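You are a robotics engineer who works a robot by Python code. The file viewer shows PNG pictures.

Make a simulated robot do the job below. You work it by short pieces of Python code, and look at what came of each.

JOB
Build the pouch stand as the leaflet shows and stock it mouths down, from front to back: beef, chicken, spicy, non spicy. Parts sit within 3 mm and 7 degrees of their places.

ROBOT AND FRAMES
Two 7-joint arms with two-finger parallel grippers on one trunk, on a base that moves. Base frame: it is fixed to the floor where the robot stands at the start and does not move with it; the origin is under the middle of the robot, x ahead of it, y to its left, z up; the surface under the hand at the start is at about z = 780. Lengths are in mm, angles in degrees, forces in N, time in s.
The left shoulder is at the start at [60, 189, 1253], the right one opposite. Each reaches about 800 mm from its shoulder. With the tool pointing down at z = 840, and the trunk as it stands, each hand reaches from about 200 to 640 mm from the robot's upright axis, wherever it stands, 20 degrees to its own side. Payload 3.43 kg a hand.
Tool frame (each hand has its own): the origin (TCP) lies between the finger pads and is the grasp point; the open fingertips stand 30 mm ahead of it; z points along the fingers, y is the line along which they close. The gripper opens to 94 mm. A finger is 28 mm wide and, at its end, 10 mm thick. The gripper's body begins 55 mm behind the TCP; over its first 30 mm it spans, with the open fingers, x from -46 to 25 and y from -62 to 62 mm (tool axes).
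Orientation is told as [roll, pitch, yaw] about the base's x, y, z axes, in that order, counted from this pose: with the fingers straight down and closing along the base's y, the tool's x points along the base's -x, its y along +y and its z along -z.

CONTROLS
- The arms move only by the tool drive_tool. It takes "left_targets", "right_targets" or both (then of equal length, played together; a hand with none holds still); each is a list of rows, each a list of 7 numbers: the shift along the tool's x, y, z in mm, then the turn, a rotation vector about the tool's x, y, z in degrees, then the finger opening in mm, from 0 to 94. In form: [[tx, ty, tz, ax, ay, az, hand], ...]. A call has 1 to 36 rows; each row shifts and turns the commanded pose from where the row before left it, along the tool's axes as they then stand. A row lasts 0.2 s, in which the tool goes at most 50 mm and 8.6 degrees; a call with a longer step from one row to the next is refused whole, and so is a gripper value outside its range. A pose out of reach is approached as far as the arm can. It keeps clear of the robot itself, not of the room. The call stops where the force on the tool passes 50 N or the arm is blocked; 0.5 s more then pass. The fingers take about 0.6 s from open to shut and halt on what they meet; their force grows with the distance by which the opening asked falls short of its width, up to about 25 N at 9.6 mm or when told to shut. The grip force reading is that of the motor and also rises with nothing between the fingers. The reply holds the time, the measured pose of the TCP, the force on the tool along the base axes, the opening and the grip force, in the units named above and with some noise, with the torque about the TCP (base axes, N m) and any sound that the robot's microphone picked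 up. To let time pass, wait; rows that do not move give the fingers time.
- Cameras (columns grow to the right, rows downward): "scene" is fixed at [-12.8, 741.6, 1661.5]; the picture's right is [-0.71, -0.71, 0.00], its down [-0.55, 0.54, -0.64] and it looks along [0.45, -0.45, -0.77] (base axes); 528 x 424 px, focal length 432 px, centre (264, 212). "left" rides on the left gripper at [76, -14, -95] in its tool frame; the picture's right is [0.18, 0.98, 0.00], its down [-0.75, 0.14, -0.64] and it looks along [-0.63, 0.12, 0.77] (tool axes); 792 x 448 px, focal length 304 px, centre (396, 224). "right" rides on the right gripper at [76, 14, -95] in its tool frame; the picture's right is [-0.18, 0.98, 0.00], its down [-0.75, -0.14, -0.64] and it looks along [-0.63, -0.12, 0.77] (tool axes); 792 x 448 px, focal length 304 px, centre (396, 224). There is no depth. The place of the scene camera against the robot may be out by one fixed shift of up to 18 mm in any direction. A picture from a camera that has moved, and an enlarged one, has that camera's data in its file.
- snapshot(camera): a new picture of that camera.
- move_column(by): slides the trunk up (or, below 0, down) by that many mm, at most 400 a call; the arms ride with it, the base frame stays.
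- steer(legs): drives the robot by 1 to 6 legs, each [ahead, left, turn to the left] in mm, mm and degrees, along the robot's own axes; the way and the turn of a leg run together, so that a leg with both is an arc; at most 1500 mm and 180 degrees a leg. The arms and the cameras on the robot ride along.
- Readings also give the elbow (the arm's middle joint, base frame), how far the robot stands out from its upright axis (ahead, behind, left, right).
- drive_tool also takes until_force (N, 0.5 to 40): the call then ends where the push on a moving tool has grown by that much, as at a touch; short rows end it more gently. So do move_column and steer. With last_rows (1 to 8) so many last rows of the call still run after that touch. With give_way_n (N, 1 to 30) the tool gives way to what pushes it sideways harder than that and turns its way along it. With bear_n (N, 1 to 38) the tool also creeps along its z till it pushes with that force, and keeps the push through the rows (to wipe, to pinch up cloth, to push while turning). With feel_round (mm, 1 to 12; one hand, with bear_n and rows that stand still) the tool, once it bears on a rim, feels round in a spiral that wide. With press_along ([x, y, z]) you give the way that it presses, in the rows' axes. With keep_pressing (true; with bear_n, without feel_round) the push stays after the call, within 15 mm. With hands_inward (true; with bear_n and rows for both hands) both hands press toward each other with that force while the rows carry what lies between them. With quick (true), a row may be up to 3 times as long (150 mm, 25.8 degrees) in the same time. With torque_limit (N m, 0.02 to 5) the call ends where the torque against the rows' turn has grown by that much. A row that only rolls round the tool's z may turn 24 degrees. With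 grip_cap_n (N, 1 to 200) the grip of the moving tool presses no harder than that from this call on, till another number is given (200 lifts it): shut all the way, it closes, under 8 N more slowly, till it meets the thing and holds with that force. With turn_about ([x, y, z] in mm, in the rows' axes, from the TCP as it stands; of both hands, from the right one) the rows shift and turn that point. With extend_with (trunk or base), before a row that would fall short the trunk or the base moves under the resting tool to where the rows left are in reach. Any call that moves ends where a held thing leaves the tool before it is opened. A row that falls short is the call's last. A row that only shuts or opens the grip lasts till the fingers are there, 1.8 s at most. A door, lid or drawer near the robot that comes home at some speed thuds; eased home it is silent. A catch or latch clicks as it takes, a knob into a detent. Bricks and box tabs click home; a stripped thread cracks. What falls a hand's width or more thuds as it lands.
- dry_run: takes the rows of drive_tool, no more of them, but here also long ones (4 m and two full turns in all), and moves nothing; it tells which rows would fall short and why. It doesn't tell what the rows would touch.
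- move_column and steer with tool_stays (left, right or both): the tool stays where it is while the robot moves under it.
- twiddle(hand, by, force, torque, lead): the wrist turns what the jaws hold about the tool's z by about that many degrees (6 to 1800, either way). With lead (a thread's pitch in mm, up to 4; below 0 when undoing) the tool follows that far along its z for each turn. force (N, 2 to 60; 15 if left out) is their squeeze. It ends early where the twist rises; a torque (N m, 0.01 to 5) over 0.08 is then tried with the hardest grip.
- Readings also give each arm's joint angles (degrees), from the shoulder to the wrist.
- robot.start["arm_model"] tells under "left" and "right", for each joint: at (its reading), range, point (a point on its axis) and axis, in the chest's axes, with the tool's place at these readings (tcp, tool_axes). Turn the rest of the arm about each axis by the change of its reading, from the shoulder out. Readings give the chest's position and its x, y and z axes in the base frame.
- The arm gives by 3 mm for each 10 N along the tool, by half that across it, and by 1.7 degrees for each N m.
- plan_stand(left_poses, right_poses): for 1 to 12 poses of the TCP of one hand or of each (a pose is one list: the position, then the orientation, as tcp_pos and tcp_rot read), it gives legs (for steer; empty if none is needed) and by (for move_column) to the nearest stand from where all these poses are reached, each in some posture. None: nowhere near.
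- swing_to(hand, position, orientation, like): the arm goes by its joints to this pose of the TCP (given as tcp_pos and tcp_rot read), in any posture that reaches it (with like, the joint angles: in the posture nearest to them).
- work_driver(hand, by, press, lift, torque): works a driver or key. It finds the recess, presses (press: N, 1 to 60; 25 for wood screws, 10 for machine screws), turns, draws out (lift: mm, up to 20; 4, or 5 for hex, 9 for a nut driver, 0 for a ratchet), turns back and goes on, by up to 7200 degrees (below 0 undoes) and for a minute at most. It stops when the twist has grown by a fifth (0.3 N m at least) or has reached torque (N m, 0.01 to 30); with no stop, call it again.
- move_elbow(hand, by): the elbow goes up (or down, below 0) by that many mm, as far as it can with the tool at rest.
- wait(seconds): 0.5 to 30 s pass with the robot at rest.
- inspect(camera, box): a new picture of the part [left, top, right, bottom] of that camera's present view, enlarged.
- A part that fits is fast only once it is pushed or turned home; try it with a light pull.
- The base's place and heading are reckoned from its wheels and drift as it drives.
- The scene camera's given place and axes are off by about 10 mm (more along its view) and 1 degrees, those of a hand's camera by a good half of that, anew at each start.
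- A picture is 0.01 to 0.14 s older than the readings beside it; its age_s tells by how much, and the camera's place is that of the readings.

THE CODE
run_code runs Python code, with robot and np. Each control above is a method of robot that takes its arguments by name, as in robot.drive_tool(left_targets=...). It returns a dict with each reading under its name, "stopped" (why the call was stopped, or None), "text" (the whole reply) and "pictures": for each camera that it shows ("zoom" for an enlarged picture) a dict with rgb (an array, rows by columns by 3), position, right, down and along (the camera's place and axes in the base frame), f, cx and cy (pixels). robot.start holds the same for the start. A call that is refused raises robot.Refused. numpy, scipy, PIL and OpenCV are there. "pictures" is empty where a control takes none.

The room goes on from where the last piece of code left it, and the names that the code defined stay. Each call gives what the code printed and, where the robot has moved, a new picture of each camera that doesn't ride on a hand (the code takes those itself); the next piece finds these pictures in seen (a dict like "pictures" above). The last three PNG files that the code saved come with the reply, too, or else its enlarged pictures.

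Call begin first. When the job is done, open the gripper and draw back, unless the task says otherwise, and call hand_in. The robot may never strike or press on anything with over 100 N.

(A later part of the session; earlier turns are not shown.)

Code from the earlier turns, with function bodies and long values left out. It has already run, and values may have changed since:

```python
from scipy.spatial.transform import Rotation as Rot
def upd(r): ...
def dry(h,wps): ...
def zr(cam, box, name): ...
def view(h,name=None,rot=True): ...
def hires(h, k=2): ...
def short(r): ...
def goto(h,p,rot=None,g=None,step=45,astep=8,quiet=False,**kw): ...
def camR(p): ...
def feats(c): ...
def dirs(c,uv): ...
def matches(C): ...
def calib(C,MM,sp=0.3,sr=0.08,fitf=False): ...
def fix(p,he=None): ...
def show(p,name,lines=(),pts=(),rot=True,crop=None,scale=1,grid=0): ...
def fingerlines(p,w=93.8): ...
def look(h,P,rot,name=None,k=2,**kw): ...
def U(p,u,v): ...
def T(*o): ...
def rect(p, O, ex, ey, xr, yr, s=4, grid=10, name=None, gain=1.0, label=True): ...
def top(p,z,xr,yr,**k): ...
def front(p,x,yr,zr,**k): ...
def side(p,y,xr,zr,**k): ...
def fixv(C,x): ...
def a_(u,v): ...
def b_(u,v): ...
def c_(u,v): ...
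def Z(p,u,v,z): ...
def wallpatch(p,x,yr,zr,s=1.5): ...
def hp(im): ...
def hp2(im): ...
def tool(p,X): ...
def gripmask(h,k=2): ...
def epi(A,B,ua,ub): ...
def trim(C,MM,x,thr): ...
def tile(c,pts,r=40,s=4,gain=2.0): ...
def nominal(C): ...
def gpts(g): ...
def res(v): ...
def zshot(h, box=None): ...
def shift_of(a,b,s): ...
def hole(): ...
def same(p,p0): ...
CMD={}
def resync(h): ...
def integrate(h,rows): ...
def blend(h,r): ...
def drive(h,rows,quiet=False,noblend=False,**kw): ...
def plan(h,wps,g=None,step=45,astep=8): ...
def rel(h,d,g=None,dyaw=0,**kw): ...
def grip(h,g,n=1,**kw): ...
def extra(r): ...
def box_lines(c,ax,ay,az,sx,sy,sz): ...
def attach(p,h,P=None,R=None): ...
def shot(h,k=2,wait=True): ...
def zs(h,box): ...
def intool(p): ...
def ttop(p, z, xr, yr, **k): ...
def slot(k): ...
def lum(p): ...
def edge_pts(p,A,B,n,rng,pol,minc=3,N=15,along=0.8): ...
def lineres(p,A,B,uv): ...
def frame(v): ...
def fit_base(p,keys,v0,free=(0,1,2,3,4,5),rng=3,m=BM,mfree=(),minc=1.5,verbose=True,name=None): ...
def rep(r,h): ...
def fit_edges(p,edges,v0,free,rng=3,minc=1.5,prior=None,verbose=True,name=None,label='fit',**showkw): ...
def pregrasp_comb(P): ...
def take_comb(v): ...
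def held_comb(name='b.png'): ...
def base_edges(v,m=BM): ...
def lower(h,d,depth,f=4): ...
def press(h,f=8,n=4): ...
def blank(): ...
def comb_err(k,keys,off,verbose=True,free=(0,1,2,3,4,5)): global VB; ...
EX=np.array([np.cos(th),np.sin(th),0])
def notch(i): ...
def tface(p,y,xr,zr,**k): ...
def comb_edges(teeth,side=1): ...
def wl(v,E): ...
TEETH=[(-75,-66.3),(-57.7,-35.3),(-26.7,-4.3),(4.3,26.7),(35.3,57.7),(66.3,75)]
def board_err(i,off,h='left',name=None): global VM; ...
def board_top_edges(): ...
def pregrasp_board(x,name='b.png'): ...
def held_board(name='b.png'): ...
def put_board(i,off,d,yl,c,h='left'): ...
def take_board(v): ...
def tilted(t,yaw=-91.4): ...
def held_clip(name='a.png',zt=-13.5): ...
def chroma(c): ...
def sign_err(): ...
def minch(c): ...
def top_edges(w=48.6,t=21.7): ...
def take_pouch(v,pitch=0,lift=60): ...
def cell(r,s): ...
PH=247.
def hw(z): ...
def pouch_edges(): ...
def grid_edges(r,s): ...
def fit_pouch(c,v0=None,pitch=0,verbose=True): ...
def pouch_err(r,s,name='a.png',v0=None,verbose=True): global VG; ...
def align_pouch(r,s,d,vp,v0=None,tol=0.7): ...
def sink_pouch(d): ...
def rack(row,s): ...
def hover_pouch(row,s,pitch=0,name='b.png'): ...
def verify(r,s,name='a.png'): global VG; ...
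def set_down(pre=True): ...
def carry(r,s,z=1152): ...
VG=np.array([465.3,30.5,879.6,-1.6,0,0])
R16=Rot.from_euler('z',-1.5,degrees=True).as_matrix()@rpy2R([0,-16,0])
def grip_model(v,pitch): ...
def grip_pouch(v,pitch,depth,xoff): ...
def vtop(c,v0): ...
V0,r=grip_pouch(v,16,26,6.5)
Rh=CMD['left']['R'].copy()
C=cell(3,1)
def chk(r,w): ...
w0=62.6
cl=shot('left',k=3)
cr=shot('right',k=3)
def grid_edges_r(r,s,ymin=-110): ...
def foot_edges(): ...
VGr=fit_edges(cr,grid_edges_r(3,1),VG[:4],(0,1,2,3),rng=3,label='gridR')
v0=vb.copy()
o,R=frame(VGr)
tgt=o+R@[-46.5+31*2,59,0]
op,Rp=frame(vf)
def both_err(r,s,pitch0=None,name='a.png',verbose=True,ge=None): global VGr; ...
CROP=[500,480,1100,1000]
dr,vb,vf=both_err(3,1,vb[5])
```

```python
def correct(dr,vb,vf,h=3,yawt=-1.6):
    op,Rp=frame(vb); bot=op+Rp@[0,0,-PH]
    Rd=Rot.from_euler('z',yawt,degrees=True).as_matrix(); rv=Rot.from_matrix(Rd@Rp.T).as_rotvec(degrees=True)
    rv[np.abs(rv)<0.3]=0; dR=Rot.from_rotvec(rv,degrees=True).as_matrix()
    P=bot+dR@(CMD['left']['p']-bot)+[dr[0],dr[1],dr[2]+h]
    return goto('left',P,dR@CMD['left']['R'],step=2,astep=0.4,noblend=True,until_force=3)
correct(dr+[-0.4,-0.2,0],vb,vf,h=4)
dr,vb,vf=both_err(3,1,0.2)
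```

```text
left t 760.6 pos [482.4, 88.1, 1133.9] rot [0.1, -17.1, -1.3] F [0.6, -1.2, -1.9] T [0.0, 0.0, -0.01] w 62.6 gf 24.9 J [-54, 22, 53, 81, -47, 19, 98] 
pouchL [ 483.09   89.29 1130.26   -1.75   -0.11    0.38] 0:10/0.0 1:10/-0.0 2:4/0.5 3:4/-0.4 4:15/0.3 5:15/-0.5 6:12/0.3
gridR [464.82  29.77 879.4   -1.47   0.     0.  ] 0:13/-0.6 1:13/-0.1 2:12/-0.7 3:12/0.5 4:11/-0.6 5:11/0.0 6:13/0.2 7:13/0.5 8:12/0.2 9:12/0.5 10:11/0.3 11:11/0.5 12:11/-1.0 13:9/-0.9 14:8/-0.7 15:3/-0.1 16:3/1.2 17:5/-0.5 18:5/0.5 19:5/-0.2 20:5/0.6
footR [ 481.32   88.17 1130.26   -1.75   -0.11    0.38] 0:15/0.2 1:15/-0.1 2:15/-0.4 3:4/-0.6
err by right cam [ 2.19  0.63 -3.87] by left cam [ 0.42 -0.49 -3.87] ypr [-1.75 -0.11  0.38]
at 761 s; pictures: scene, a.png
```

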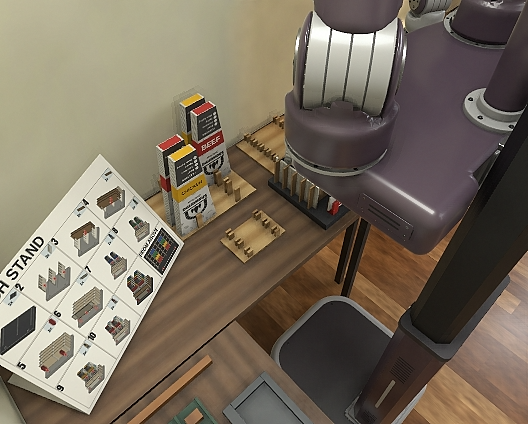

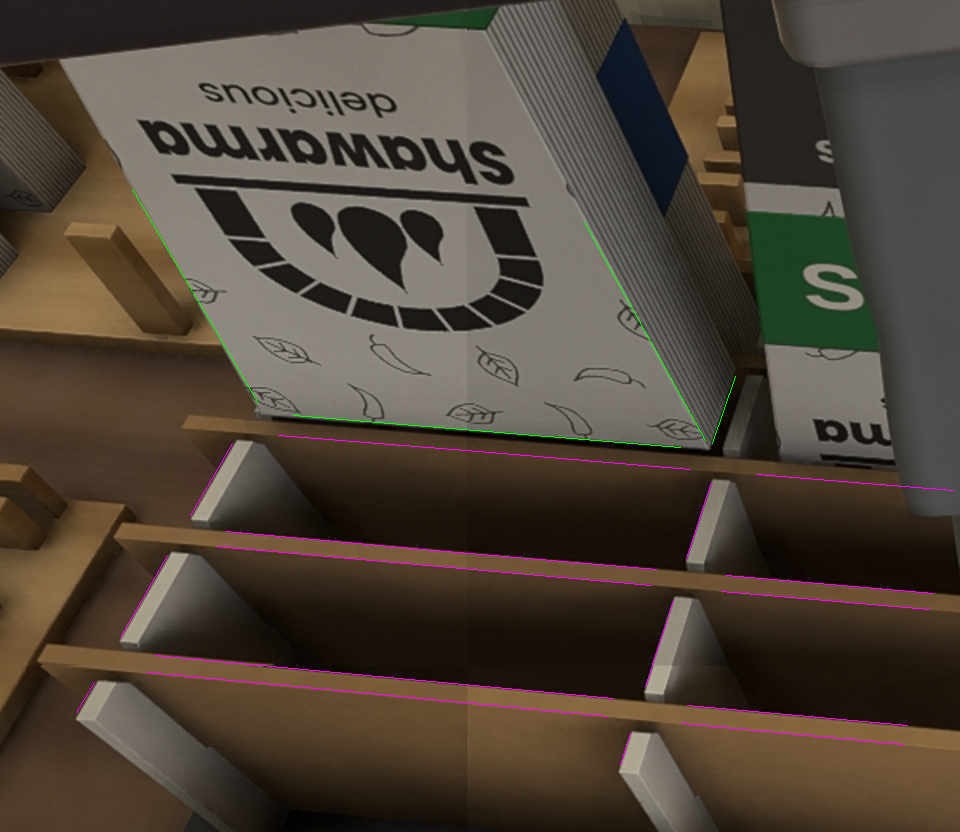

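```python
rel('left',[1.7,0.4,0],step=0.8,quiet=True)
dr,vb,vf=both_err(3,1,0.4,verbose=False)
assert np.abs(dr[:2]).max()<1.2
s=sink_pouch(dr)
cr=shot('right',k=3); show(cr,'b.png',[],crop=[400,300,1200,1000],scale=1.3)
```

```text
err by right cam [ 0.69 -0.06 -3.89] by left cam [-1.27 -0.85 -3.89] ypr [-1.74 -0.13  0.39]
left t 764.1 pos [482.9, 88.4, 1124.4] rot [0.1, -17.2, -1.2] F [-0.2, 0.4, -2.4] T [0.0, -0.01, -0.04] w 62.6 gf 24.3 J [-54, 23, 54, 79, -49, 18, 99] 
left t 767.9 pos [484.0, 89.0, 1056.1] rot [0.2, -17.1, -1.3] F [0.1, -0.6, -1.7] T [-0.01, 0.01, -0.03] w 62.6 gf 25.5 J [-54, 32, 63, 65, -57, 16, 108] 
(resync)
left t 770.2 pos [482.8, 89.8, 1050.0] rot [0.2, -17.1, -1.3] F [-1.3, 1.0, 0.5] T [-0.02, -0.01, -0.02] w 62.6 gf 25.1 J [-54, 33, 64, 64, -57, 16, 108] STOP stopped in row 9 (left hand): the force on the tool changed by as much as was asked; the c
sunk 79.8
at 771 s; pictures: scene, a.png, b.png
```

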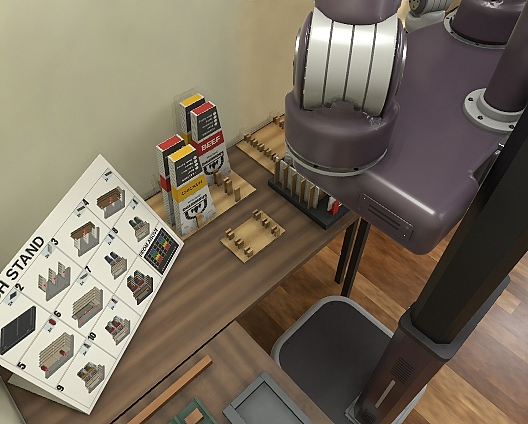

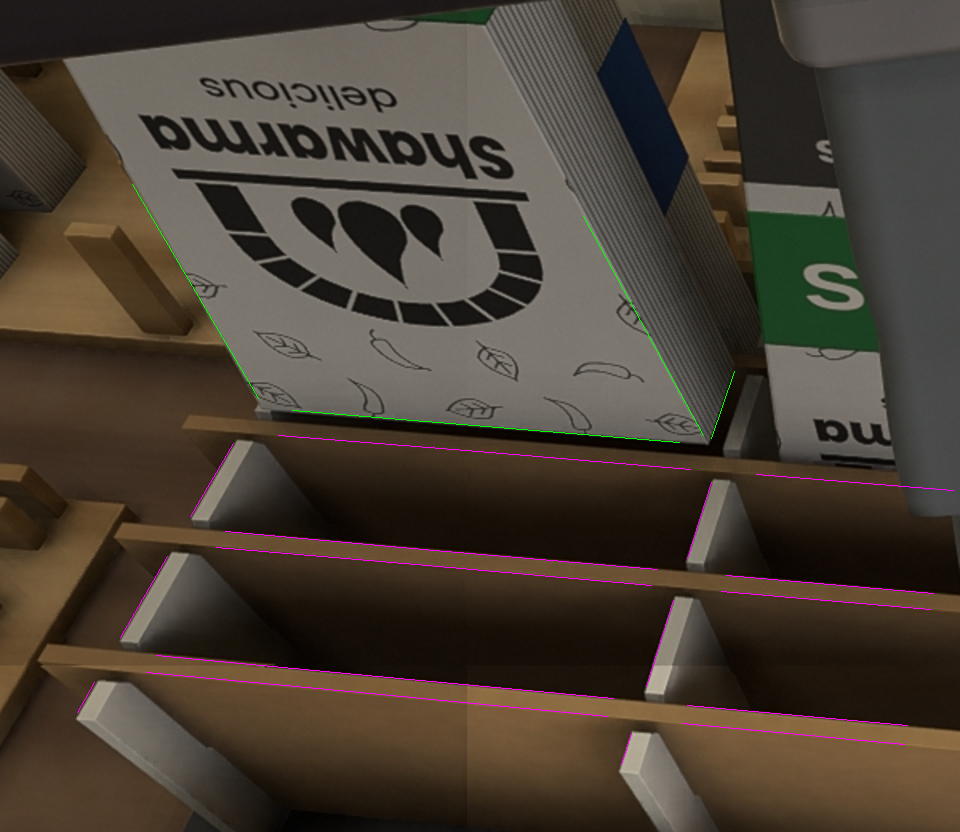

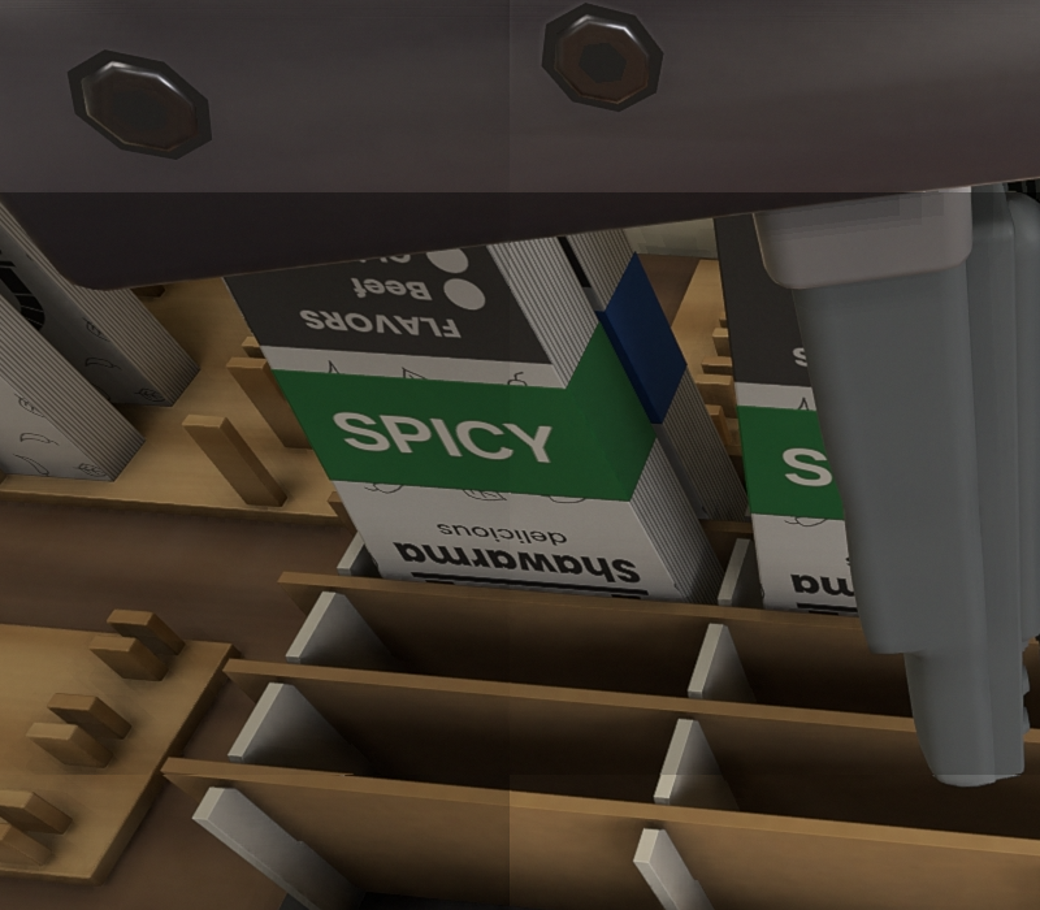

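```python
set_down()
goto('right',[345,-190,1180],[0,0,0],step=25)
goto('left',[C[0]-2.5,90,1110],[0,0,-1.5],step=10,astep=3)
VG=np.array([466.5,30,878.5,-1.6,0,0]); v=verify(3,1)
```

```text
left t 771.2 pos [482.7, 89.8, 1050.0] rot [0.2, -17.1, -1.3] F [-0.03, 0.21, -0.19] T [-0.06, -0.02, 0.0] w 62.6 gf 25.0 J [-54, 33, 64, 64, -57, 16, 108] 
right t 776.2 pos [345.3, -188.4, 1180.2] rot [0.1, -0.1, 0.0] F [-0.5, -0.2, 0.2] T [0.0, -0.01, 0.0] w 3.4 gf 0.0 J [55, 15, 29, 130, 1, 5, -56] 
left t 777.8 pos [478.3, 88.9, 1110.6] rot [0.0, -0.4, -1.9] F [0.0, 0.0, -0.2] T [0.01, 0.03, 0.02] w 78.4 gf 0.1 J [-48, 40, 30, 88, 0, 22, 47] 
fit [466.12  31.86 878.89  -1.5    0.     0.  ] 4:11/-0.0 5:15/0.4 8:15/-0.8 9:15/-0.2 10:15/0.2 17:3/-0.5 18:3/-0.0 19:5/-0.0 20:5/0.7 21:5/-0.5 22:5/0.2
fit [ 481.41   90.54 1046.72   -1.36    0.      0.  ] 0:10/1.3 1:10/-0.1 2:4/0.1 3:4/-0.1
top minus target [-1.74  0.1   1.13] yaw 0.1382635323042194
at 778 s; pictures: scene, a.png
```

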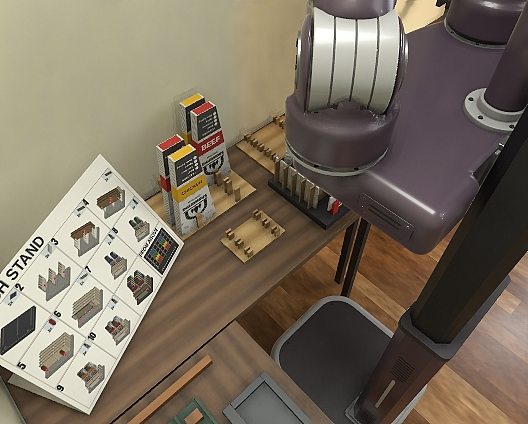

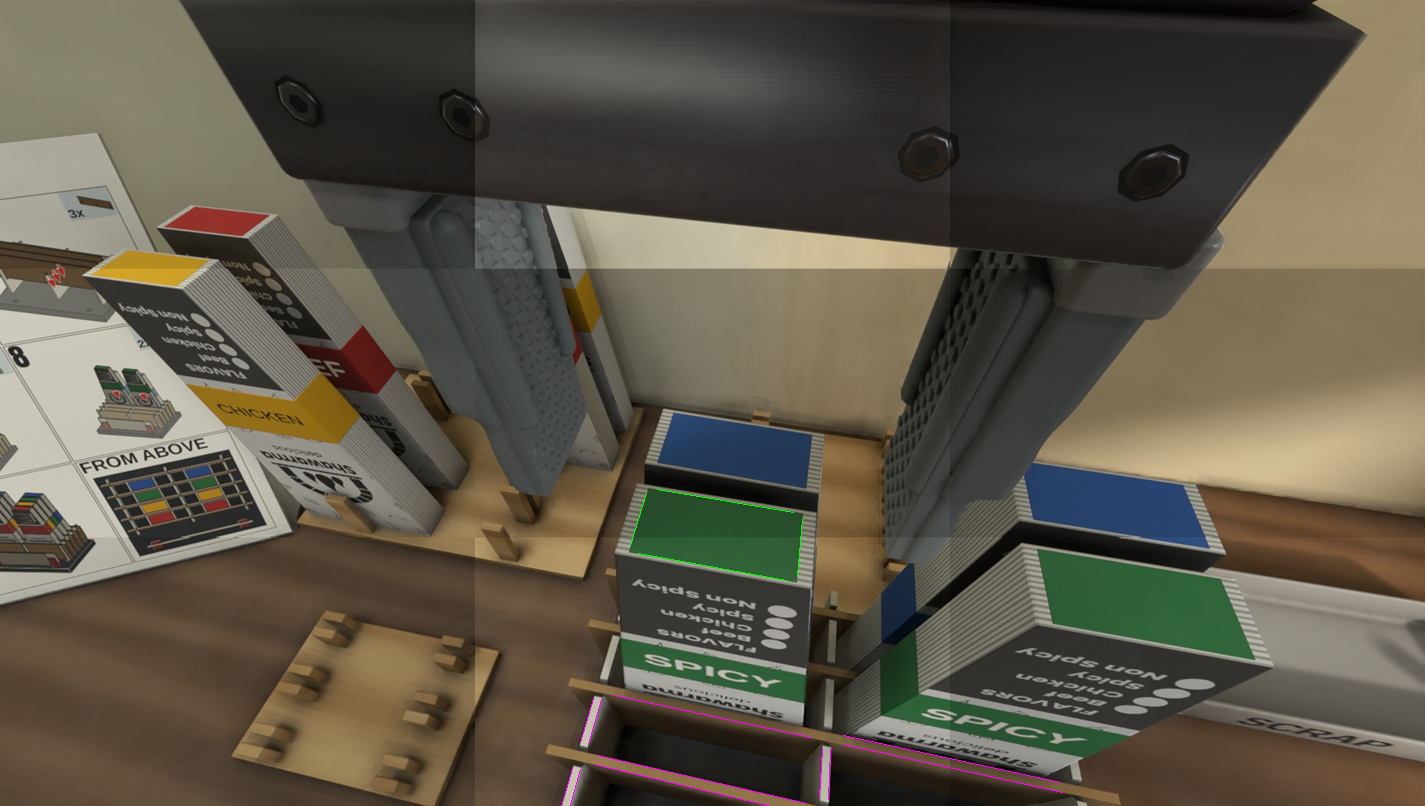

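```python
rel('left',[0,0,20],quiet=True)
v=hover_pouch(1,1); print(v)
```

```text
left t 782.2 pos [585.1, 395.1, 1087.2] rot [0.0, 0.1, -1.4] F [-0.6, -0.9, 0.1] T [-0.01, 0.0, 0.01] w 78.4 gf 0.1 J [2, 41, 32, 92, 0, 16, -3] 
fit [ 587.88  392.84 1032.66   -1.64    0.      0.  ] 0:10/-0.1 1:10/0.1 2:4/-0.1 3:4/0.1
[ 587.9  392.8 1032.7   -1.6    0.     0. ]
at 783 s; pictures: scene, b.png
```

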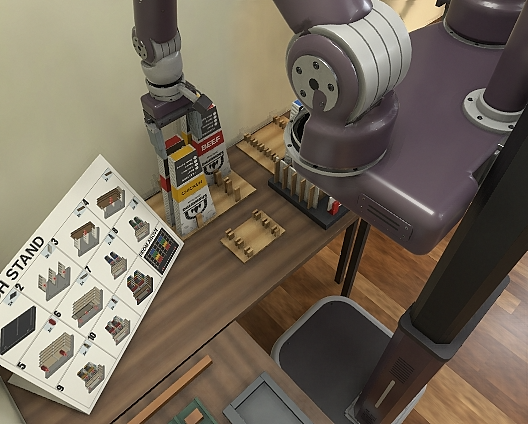

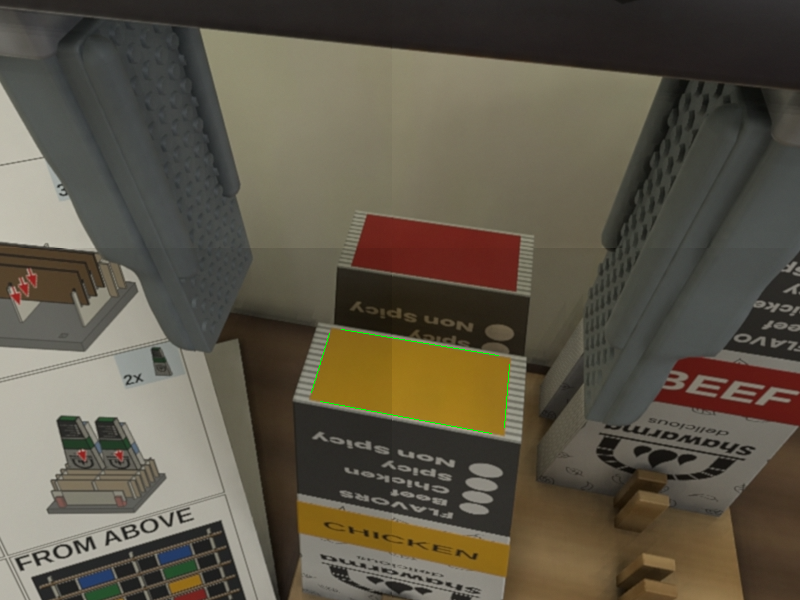

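```python
V0,r=grip_pouch(v,0,22,-2.5)
assert r['left_mean force'][2]<-1.5 and r['left_gripper_force']>23.5
w0=r['left_gripper_width']
def carry2(r_,s,via,z=1152):
    p=CMD['left']['p'].copy(); R=CMD['left']['R']
    P=cell(r_,s)-2.5*EX+[0.5,-1.0,0]
    chk(goto('left',[p[0],p[1],p[2]+50],R,step=8,quiet=True),w0)
    chk(goto('left',[p[0],p[1],z],R,step=15,quiet=True),w0)
    for q in via: chk(goto('left',[q[0],q[1],z],[0,0,-1.55],step=20,quiet=True),w0)
    chk(goto('left',[P[0]-20,245,z],[0,0,-1.55],step=22,quiet=True),w0)
    chk(goto('left',[P[0]-20,P[1],z],[0,0,-1.55],step=22,quiet=True),w0)
    chk(goto('left',[P[0],P[1],z-7],[0,0,-1.55],step=8,until_force=3),w0)
carry2(2,-1,[(545,365)])
VG=np.array([465.9,31.2,878,-1.57,0,0])
d,vp,c=pouch_err(2,-1)
```

```text
left t 785.8 pos [586.3, 393.3, 1040.0] rot [0.0, 0.2, -1.4] F [-0.1, -0.3, 0.3] T [0.01, -0.03, 0.0] w 80.6 gf 0.1 J [1, 49, 33, 86, 0, 12, -2] 
left t 787.5 pos [584.9, 393.8, 1041.3] rot [-0.3, 0.1, -1.4] F [-0.08, -0.1, 0.34] T [-0.39, 0.02, -0.02] w 61.2 gf 25.3 J [2, 49, 33, 86, 2, 12, -4] 
left t 788.2 pos [584.9, 393.9, 1041.3] rot [-0.3, 0.1, -1.4] F [0.05, -0.08, 0.35] T [-0.09, -0.05, 0.0] w 61.2 gf 25.1 J [2, 49, 33, 86, 2, 12, -4] 
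left t 789.5 pos [585.3, 393.7, 1049.4] rot [-0.3, 0.1, -1.5] F [0.0, 0.0, -1.9] T [0.0, 0.01, -0.02] w 61.3 gf 24.9 J [2, 48, 33, 87, 2, 13, -4] 
left t 791.0 pos [585.3, 393.8, 1049.4] rot [-0.3, 0.1, -1.5] F [0.18, 0.1, -2.1] T [0.0, 0.04, -0.04] w 61.3 gf 24.9 J [2, 48, 33, 87, 2, 13, -4] 
left t 801.9 pos [446.7, -27.5, 1145.3] rot [0.1, 0.1, -1.6] F [-0.4, 0.6, -2.3] T [-0.03, -0.04, -0.01] w 61.3 gf 25.8 J [-60, 49, 19, 74, 0, 38, 59] 
pouch [ 448.18  -27.16 1136.49   -1.76    0.35   -0.04] 0:10/0.1 1:10/-0.0 2:4/0.9 3:4/-0.1 4:15/-0.7 5:15/0.2 6:15/0.1 7:15/-0.1 8:15/-0.4 9:12/0.0
grid [467.11  30.52 878.03  -1.67   0.     0.  ] 0:15/0.0 1:15/0.4 2:9/0.0 3:12/0.6 4:15/-0.5 5:15/-0.2 6:15/-0.8 9:3/-0.9 10:3/-0.1 11:5/0.3 12:4/1.1 13:5/-0.7 14:5/0.0
err [  1.48  -2.37 -11.47] pouch yaw,roll,pitch [-1.76  0.35 -0.04] grid [467.11  30.52 878.03  -1.67] cmd [ 446.16  -27.11 1145.05]
at 802 s; pictures: scene, a.png
```

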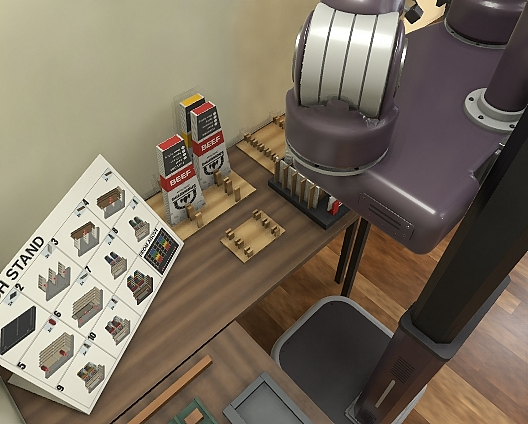

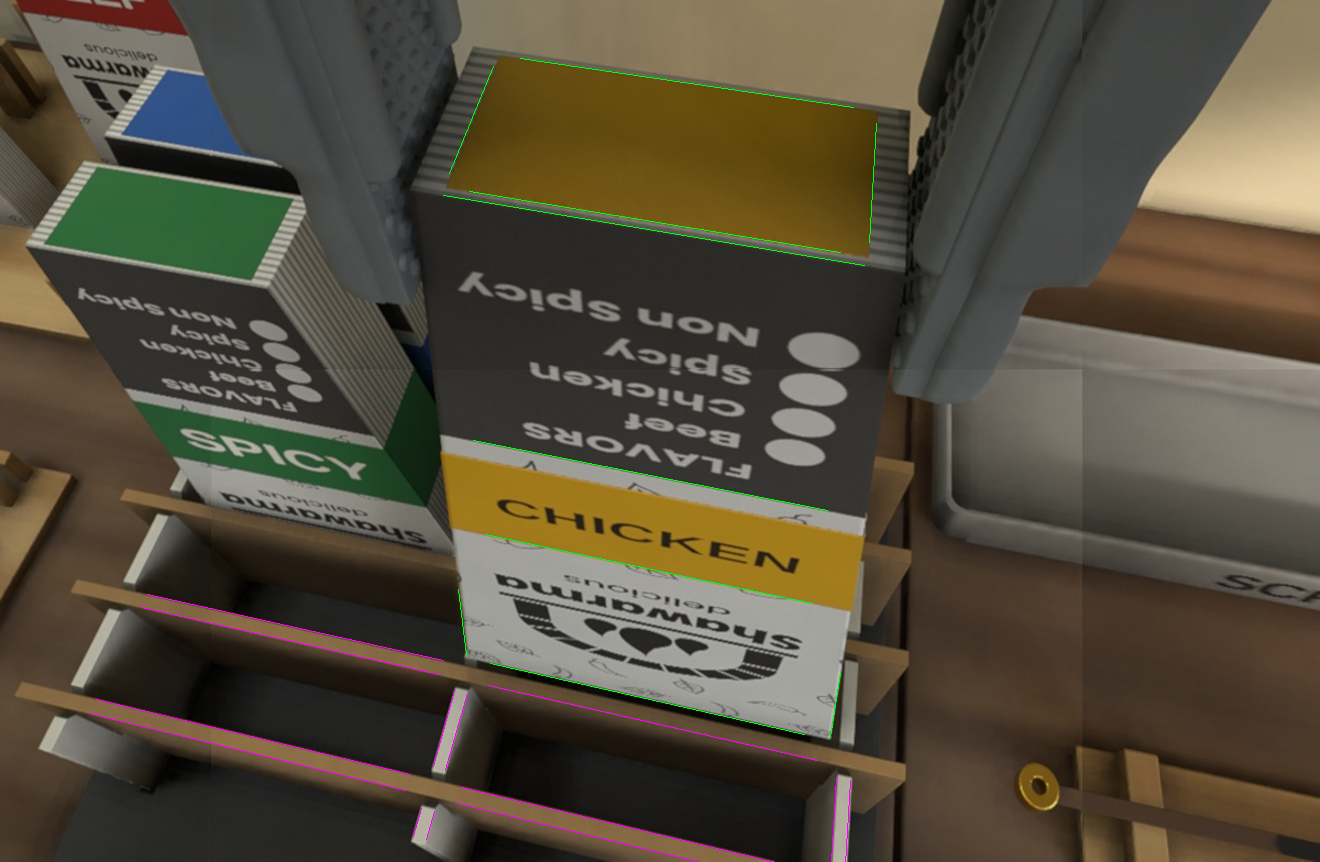

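```python
d,vp=align_pouch(2,-1,d,vp); assert np.abs(d[:2]).max()<0.9
s=sink_pouch(d)
if 76<s<85:
    set_down(); v=verify(2,-1,'b.png')
```

```text
err [-1.5   0.17 -4.7 ] pouch yaw,roll,pitch [-1.73  0.02 -0.06] grid [465.63  30.74 876.38  -1.69] cmd [ 447.64  -27.9  1136.58]
err [ 0.16  0.48 -3.11] pouch yaw,roll,pitch [-1.73  0.02 -0.06] grid [465.79  31.23 876.24  -1.68] cmd [ 446.14  -27.73 1134.88]
left t 806.4 pos [445.7, -28.1, 1125.1] rot [-0.1, -0.1, -1.6] F [-0.5, -0.5, -2.6] T [0.03, 0.01, -0.01] w 61.3 gf 25.1 J [-60, 51, 19, 73, 0, 36, 59] 
left t 810.2 pos [445.9, -28.6, 1056.5] rot [0.0, -0.1, -1.6] F [0.6, -0.4, -2.2] T [0.0, 0.0, 0.03] w 61.3 gf 25.6 J [-60, 62, 20, 66, 0, 32, 59] 
(resync)
left t 811.8 pos [445.4, -28.6, 1055.2] rot [0.0, -0.1, -1.6] F [0.5, -0.3, -2.0] T [0.01, 0.02, -0.02] w 61.3 gf 24.9 J [-60, 62, 20, 66, 0, 31, 59] STOP stopped in row 5 (left hand): the force on the tool changed by as much as was asked; the c
sunk 76.6
left t 813.3 pos [446.3, -27.4, 1055.3] rot [-0.3, -0.3, -1.5] F [0.64, 0.91, 2.86] T [-0.06, -0.09, 0.01] w 61.3 gf 25.5 J [-60, 62, 20, 66, 0, 31, 59] 
fit [466.58  30.91 878.22  -1.69   0.     0.  ] 0:15/0.0 1:15/0.4 2:12/-0.0 3:15/0.4 4:15/-0.5 5:15/-0.2 6:15/-1.2 9:3/-0.9 10:3/-0.2 11:5/0.1 12:5/0.7 13:5/-0.7 14:5/0.1
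fit [ 448.61  -29.05 1046.32   -2.3     0.      0.  ] 0:10/0.8 1:10/-0.7 2:4/0.3 3:4/-0.3
top minus target [-0.73 -1.44  1.4 ] yaw -0.6107918152976455
at 817 s; pictures: scene, a.png, b.png
```

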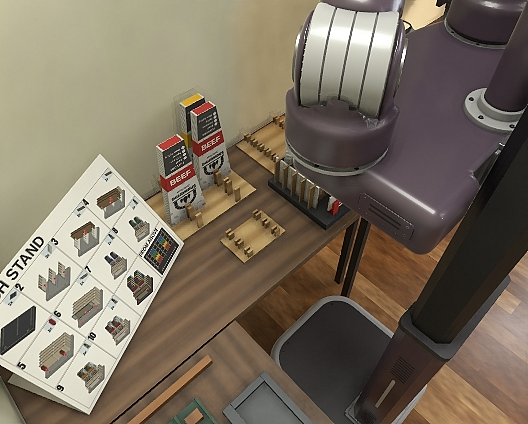

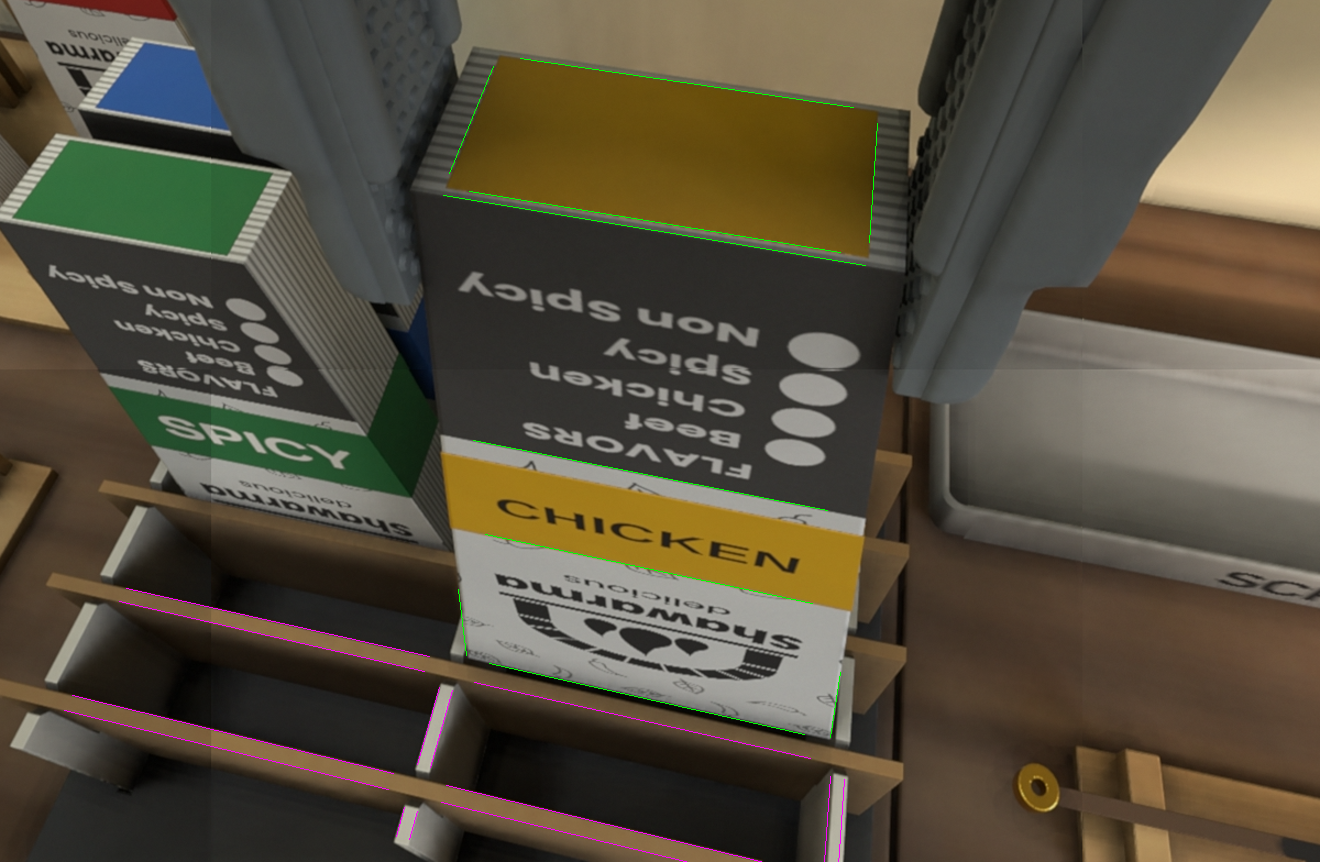

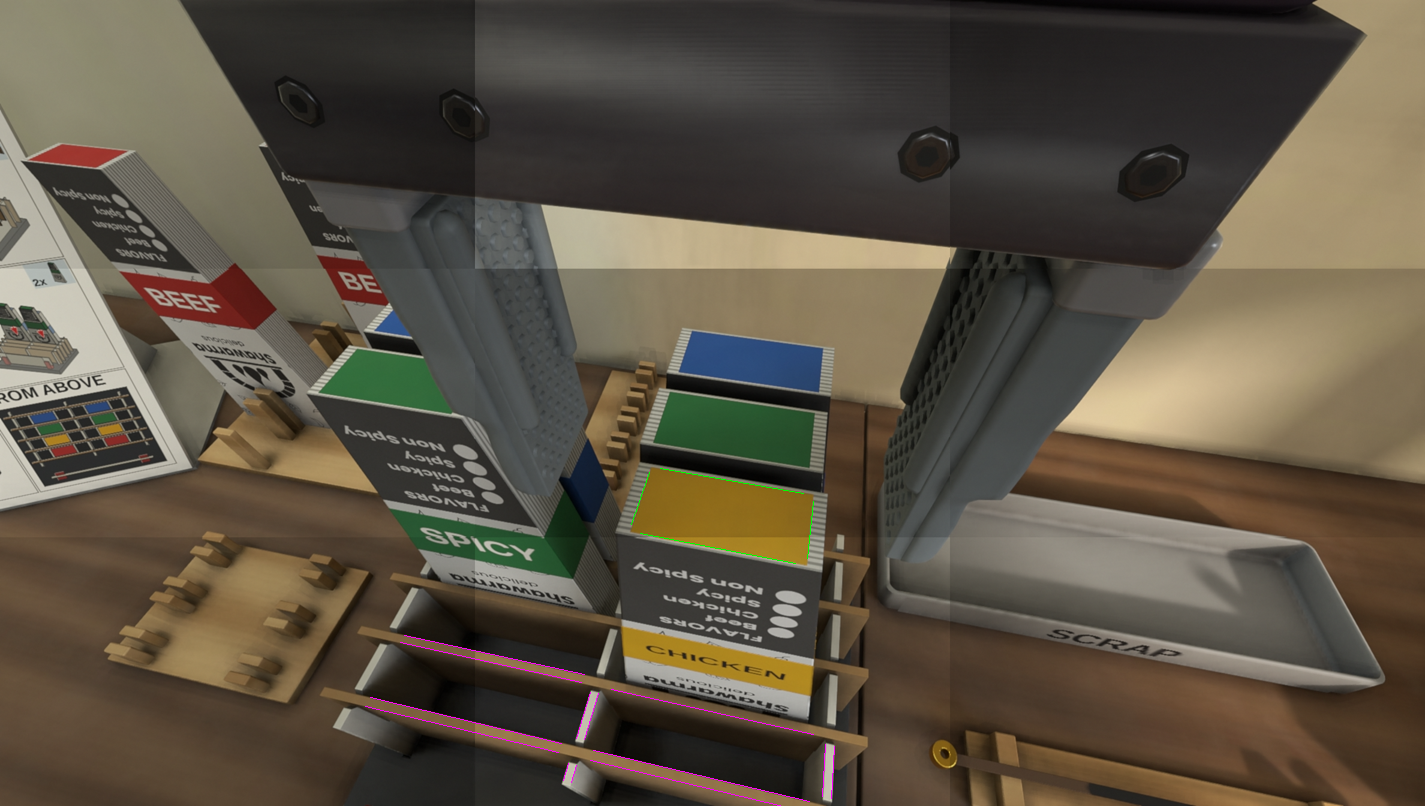

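```python
rel('left',[0,0,30],quiet=True)
P=rack(4,-1); print(P)
goto('left',[600,240,1135],[0,0,-1.5],g=80)
goto('left',[670,264,1130],R16,astep=4)
T0=P+[0,0,26]-30*R16[:,2]-2.5*EX
r=goto('left',T0,R16,step=6,until_force=3)
c=shot('left'); v=fit_edges(minch(c),top_edges(),[P[0],P[1],1031.3,-1.6],(0,1,2,3),rng=5,prior=[.02,.02,.2,.02,1,1],name='a.png',crop=[400,200,1200,800])
v2=fit_edges(minch(c),top_edges(),[P[0],P[1],1031.3,-1.6],(0,1,3),rng=5)
```

```text
[ 716.4  264.2 1031. ]
left t 820.3 pos [602.2, 239.6, 1132.5] rot [-0.1, 0.3, -1.5] F [0.4, -0.4, -0.2] T [0.0, -0.03, 0.0] w 80.3 gf 0.1 J [-20, 40, 27, 86, 1, 27, 18] 
left t 821.7 pos [669.7, 264.6, 1128.2] rot [-0.3, -16.0, -1.8] F [0.9, -0.7, 0.1] T [0.01, 0.0, -0.01] w 80.3 gf 0.1 J [-16, 40, 31, 82, -18, 12, 32] 
left t 824.4 pos [705.7, 264.4, 1085.4] rot [-0.2, -15.9, -1.8] F [-0.9, 0.0, -0.5] T [0.0, -0.05, -0.02] w 80.3 gf 0.0 J [-15, 53, 26, 71, -15, 14, 27] 
fit [ 715.94  263.15 1032.61   -1.57    0.      0.  ] 0:10/-0.1 1:10/0.1 2:4/-0.1 3:4/0.1
fit [ 717.09  262.97 1031.3    -1.57    0.      0.  ] 0:10/0.4 1:10/-0.2 2:4/-2.1 3:4/0.1
at 825 s; pictures: scene, a.png
```

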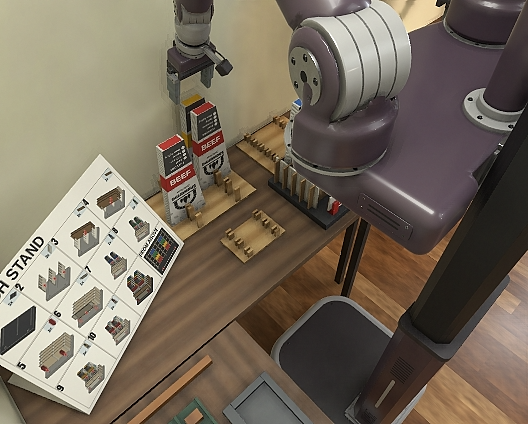

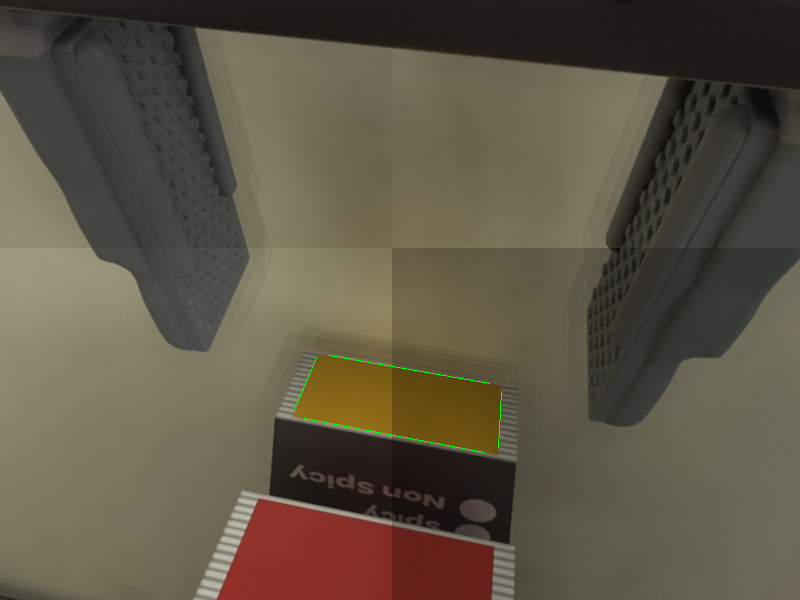

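```python
V0,r=grip_pouch(v,16,26,7.0)
w0=r['left_gripper_width']
c=shot('left',k=3); va=vtop(c,np.array(V0(c))); show(c,'a.png',wl(va,pouch_edges()),crop=[700,450,1700,1344])
```

```text
left t 828.0 pos [713.6, 263.1, 1034.4] rot [-0.2, -16.0, -1.8] F [-1.0, 0.2, 0.0] T [-0.03, -0.02, -0.01] w 80.3 gf 0.1 J [-15, 63, 25, 63, -16, 13, 28] 
left t 829.8 pos [714.1, 263.4, 1034.8] rot [-0.3, -16.1, -1.2] F [0.07, -0.01, -0.01] T [0.02, -0.06, 0.0] w 62.5 gf 24.8 J [-15, 63, 26, 63, -16, 13, 29] 
left t 830.5 pos [714.1, 263.3, 1034.8] rot [-0.2, -16.1, -1.2] F [0.13, 0.58, -0.15] T [-0.05, 0.02, 0.0] w 62.5 gf 25.0 J [-15, 63, 26, 63, -16, 13, 29] 
left t 831.6 pos [715.0, 264.5, 1042.4] rot [-0.2, -16.1, -1.2] F [-0.5, -0.2, -2.3] T [-0.01, 0.03, 0.03] w 62.5 gf 25.2 J [-15, 61, 26, 64, -15, 14, 28] 
left t 833.1 pos [715.3, 264.2, 1042.3] rot [-0.2, -16.1, -1.2] F [0.13, 0.16, -2.13] T [0.01, -0.01, 0.0] w 62.5 gf 24.8 J [-15, 61, 26, 64, -15, 14, 28] 
pouch [ 716.05  263.09 1040.84   -2.04    0.25   -0.1 ] 0:10/0.0 1:10/-0.0 2:4/0.0 3:4/-0.0 6:12/-0.0
 in tool [-0.6 -0.1  2.9]
at 834 s; pictures: scene, a.png
```

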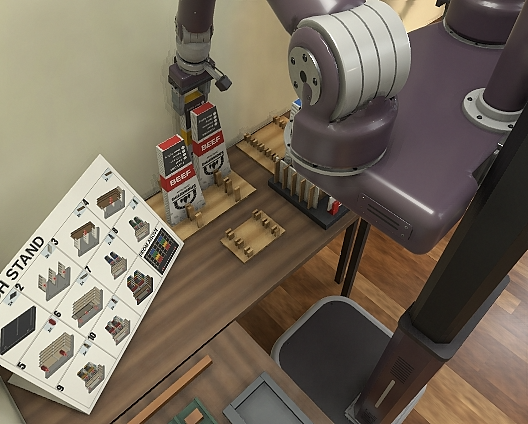

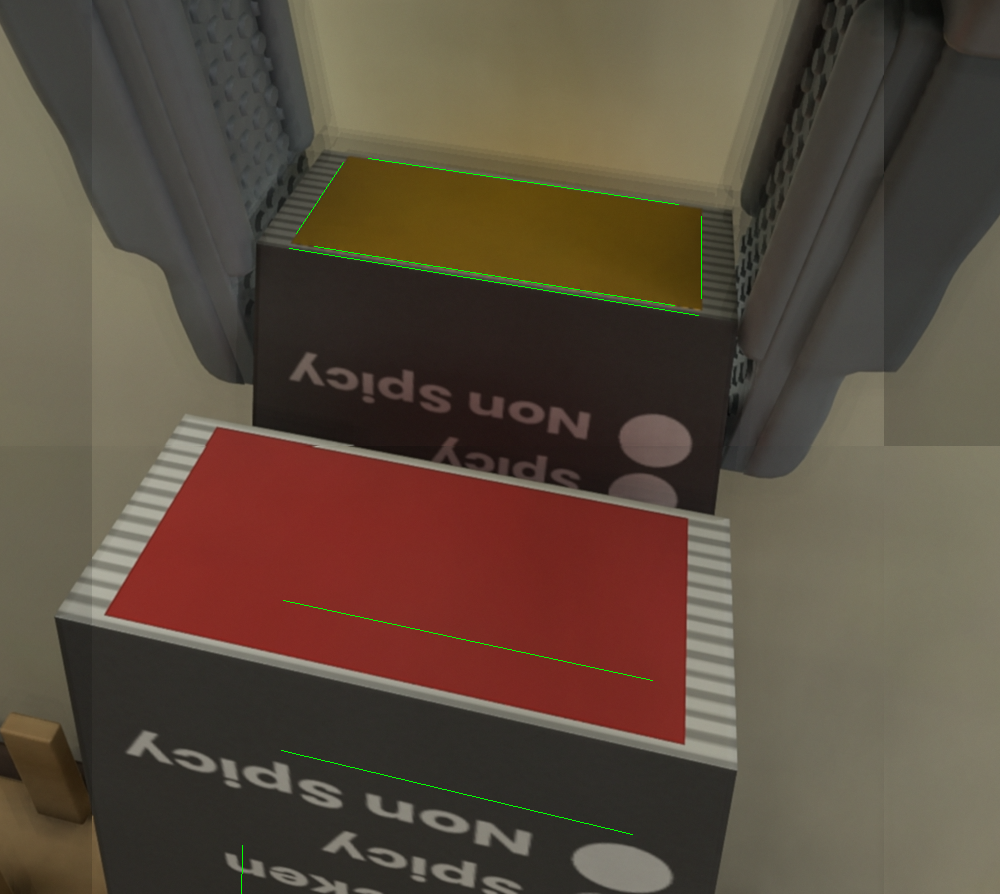

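```python
assert r['left_mean force'][2]<-1.5 and r['left_gripper_force']>23.5
Rh=CMD['left']['R'].copy(); p=CMD['left']['p'].copy(); C=cell(2,1)
dry('left',[([p[0]-4,p[1],1322],Rh),([560,230,1322],Rh),([428,90,1322],Rh),([428,90,1150],Rh),([C[0]-2,90,1142],Rh),([C[0]-2,90,1048],Rh)])
chk(goto('left',[p[0]-1,p[1],p[2]+60],Rh,step=5,until_force=4),w0)
chk(goto('left',[p[0]-4,p[1],1322],Rh,step=7,until_force=4),w0)
chk(goto('left',[560,230,1322],Rh,step=12),w0)
chk(goto('left',[428,90,1322],Rh,step=12),w0)
c=shot('left',k=3); vb=vtop(c,np.array(V0(c))); show(c,'a.png',wl(vb,pouch_edges()),scale=0.6)
```

```text
left hand would fall short: row 4, 5, 6 (row 4: the arm would meet the robot's body; short by 88.0 mm and 0.0 degrees; another posture of the arm reaches the last pose; with extend_with the robot looks for a place from which the rows are in reach)
left t 836.6 pos [712.7, 263.8, 1103.1] rot [-0.2, -16.1, -1.2] F [-0.2, 0.8, -2.7] T [-0.01, 0.02, 0.0] w 62.5 gf 25.2 J [-15, 51, 25, 71, -13, 17, 26] 
left t 845.6 pos [710.0, 264.5, 1322.3] rot [-0.2, -16.1, -1.2] F [-0.3, -0.1, -2.9] T [-0.01, -0.02, -0.02] w 62.5 gf 24.9 J [-15, 28, 16, 79, -6, 41, 18] 
left t 848.8 pos [559.7, 232.4, 1322.2] rot [-0.2, -16.1, -1.2] F [0.6, 0.2, -1.8] T [-0.02, 0.01, 0.03] w 62.5 gf 25.2 J [-27, 3, 26, 107, -14, 30, 38] 
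left t 853.3 pos [428.6, 89.7, 1322.3] rot [-0.2, -16.1, -1.2] F [-0.1, -0.1, -2.9] T [0.01, -0.04, 0.03] w 62.5 gf 24.9 J [-61, 3, 28, 104, -22, 39, 77] 
pouch [ 429.18   89.93 1319.54   -2.24    0.03    0.15] 0:10/0.1 1:10/-0.0 2:4/0.5 3:4/-0.4 4:15/0.3 5:15/-0.4 6:12/2.7
 in tool [-0.5 -0.   2.7]
at 854 s; pictures: scene, a.png
```

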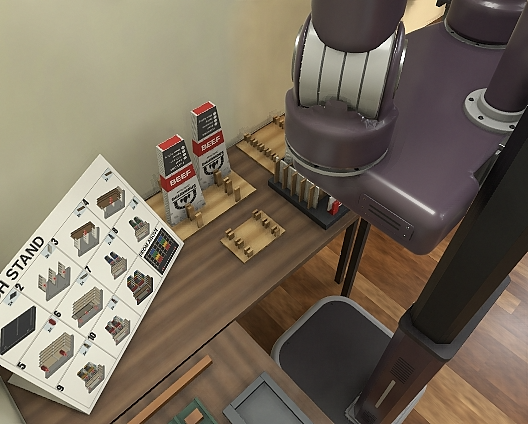

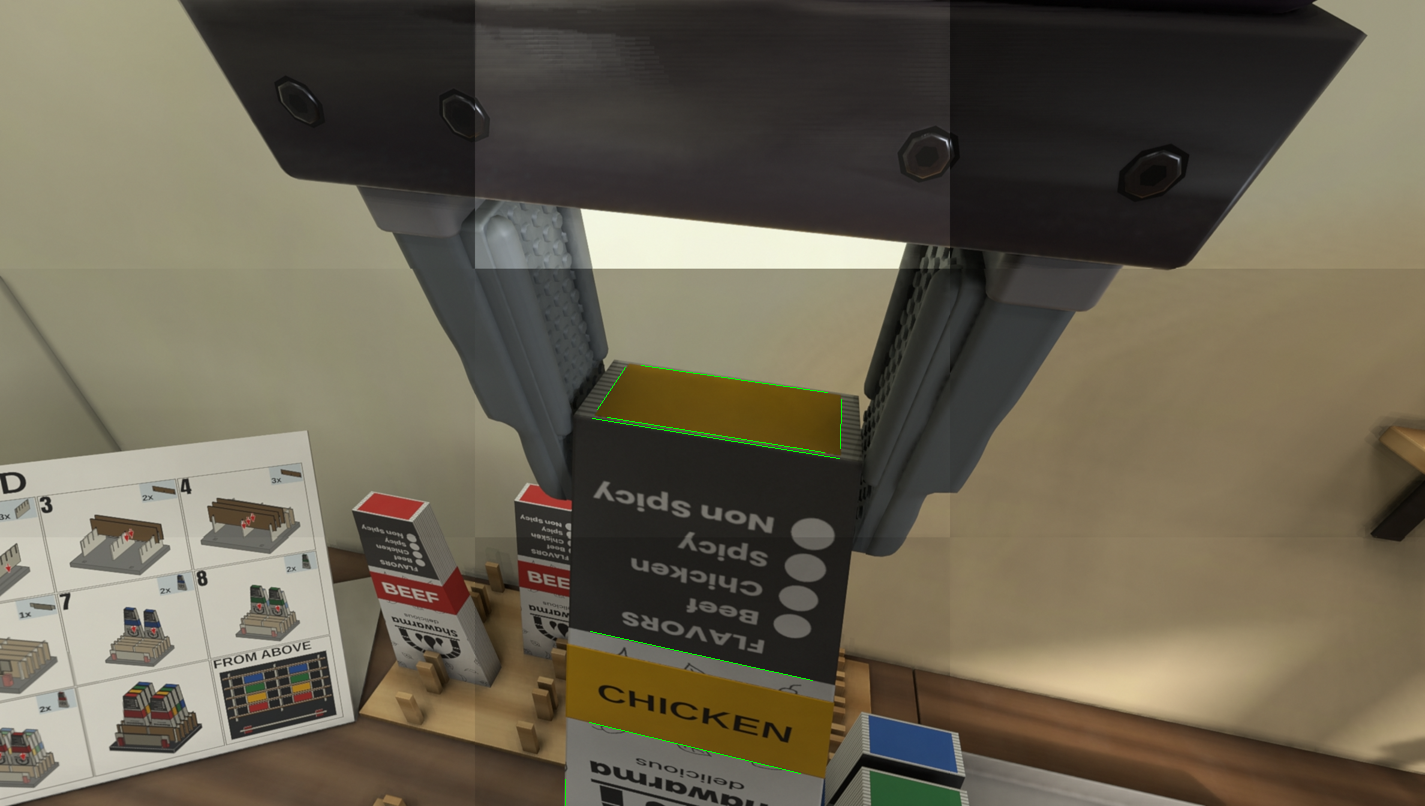

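```python
for x in (440,449,460,480):
    print(x,end=': '); dry('left',[([x,90,1322],Rh),([x,90,1230],Rh),([x,90,1142],Rh),([x,90,1045],Rh)])
r=upd(robot.wait(seconds=0.5)); print(r['robot x, y, heading'], r['stands out'], r['left_elbow'], r['chest position'])
```

```text
440: left hand would fall short: row 3, 4 (row 3: the arm would meet the robot's body; short by 87.0 mm and 0.0 degrees; another posture of the arm reaches the last pose; with extend_with the robot looks for a place from which the rows are in reach)
449: every row is in reach
460: every row is in reach
480: every row is in reach
[147.3, 196.9, -0.4] [307.0, 240.0, 276.0, 436.0] [267.8, 281.4, 1686.8] [149.8, 196.0, 1411.6]
at 854 s; pictures: scene
```

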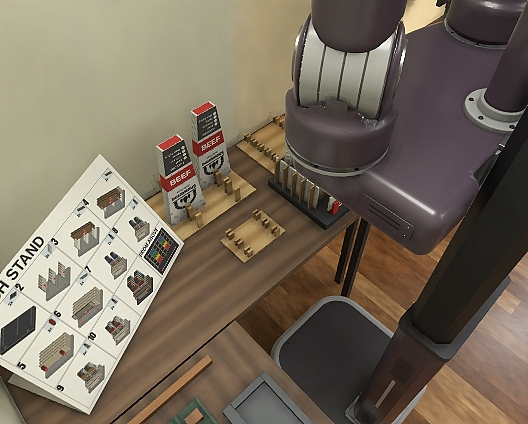

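```python
r=upd(robot.steer(legs=[[-45,0,0]])); print(r['stopped'],r['robot x, y, heading']); upd(robot.wait(seconds=0.5)); resync('left'); resync('right'); rep(r,'left'); rep(r,'right')
Rh=CMD['left']['R'].copy()
dry('left',[([428,90,1322],Rh),([428,90,1230],Rh),([428,90,1150],Rh),([449,90,1142],Rh),([449,90,1045],Rh)])
```

```text
None [103.2, 198.7, -0.4]
left t 855.9 pos [378.2, 89.1, 1324.0] rot [-0.3, -16.3, -1.2] F [-0.5, 0.2, -1.1] T [-0.02, -0.01, 0.01] w 62.5 gf 25.0 J [-61, 3, 28, 104, -22, 39, 77] 
right t 855.9 pos [296.5, -188.2, 1180.9] rot [0.0, -0.2, 0.0] F [-0.8, -0.2, 0.1] T [0.01, 0.0, 0.02] w 3.4 gf 0.0 J [55, 14, 31, 129, 1, 6, -56] 
every row is in reach
at 856 s; pictures: scene
```

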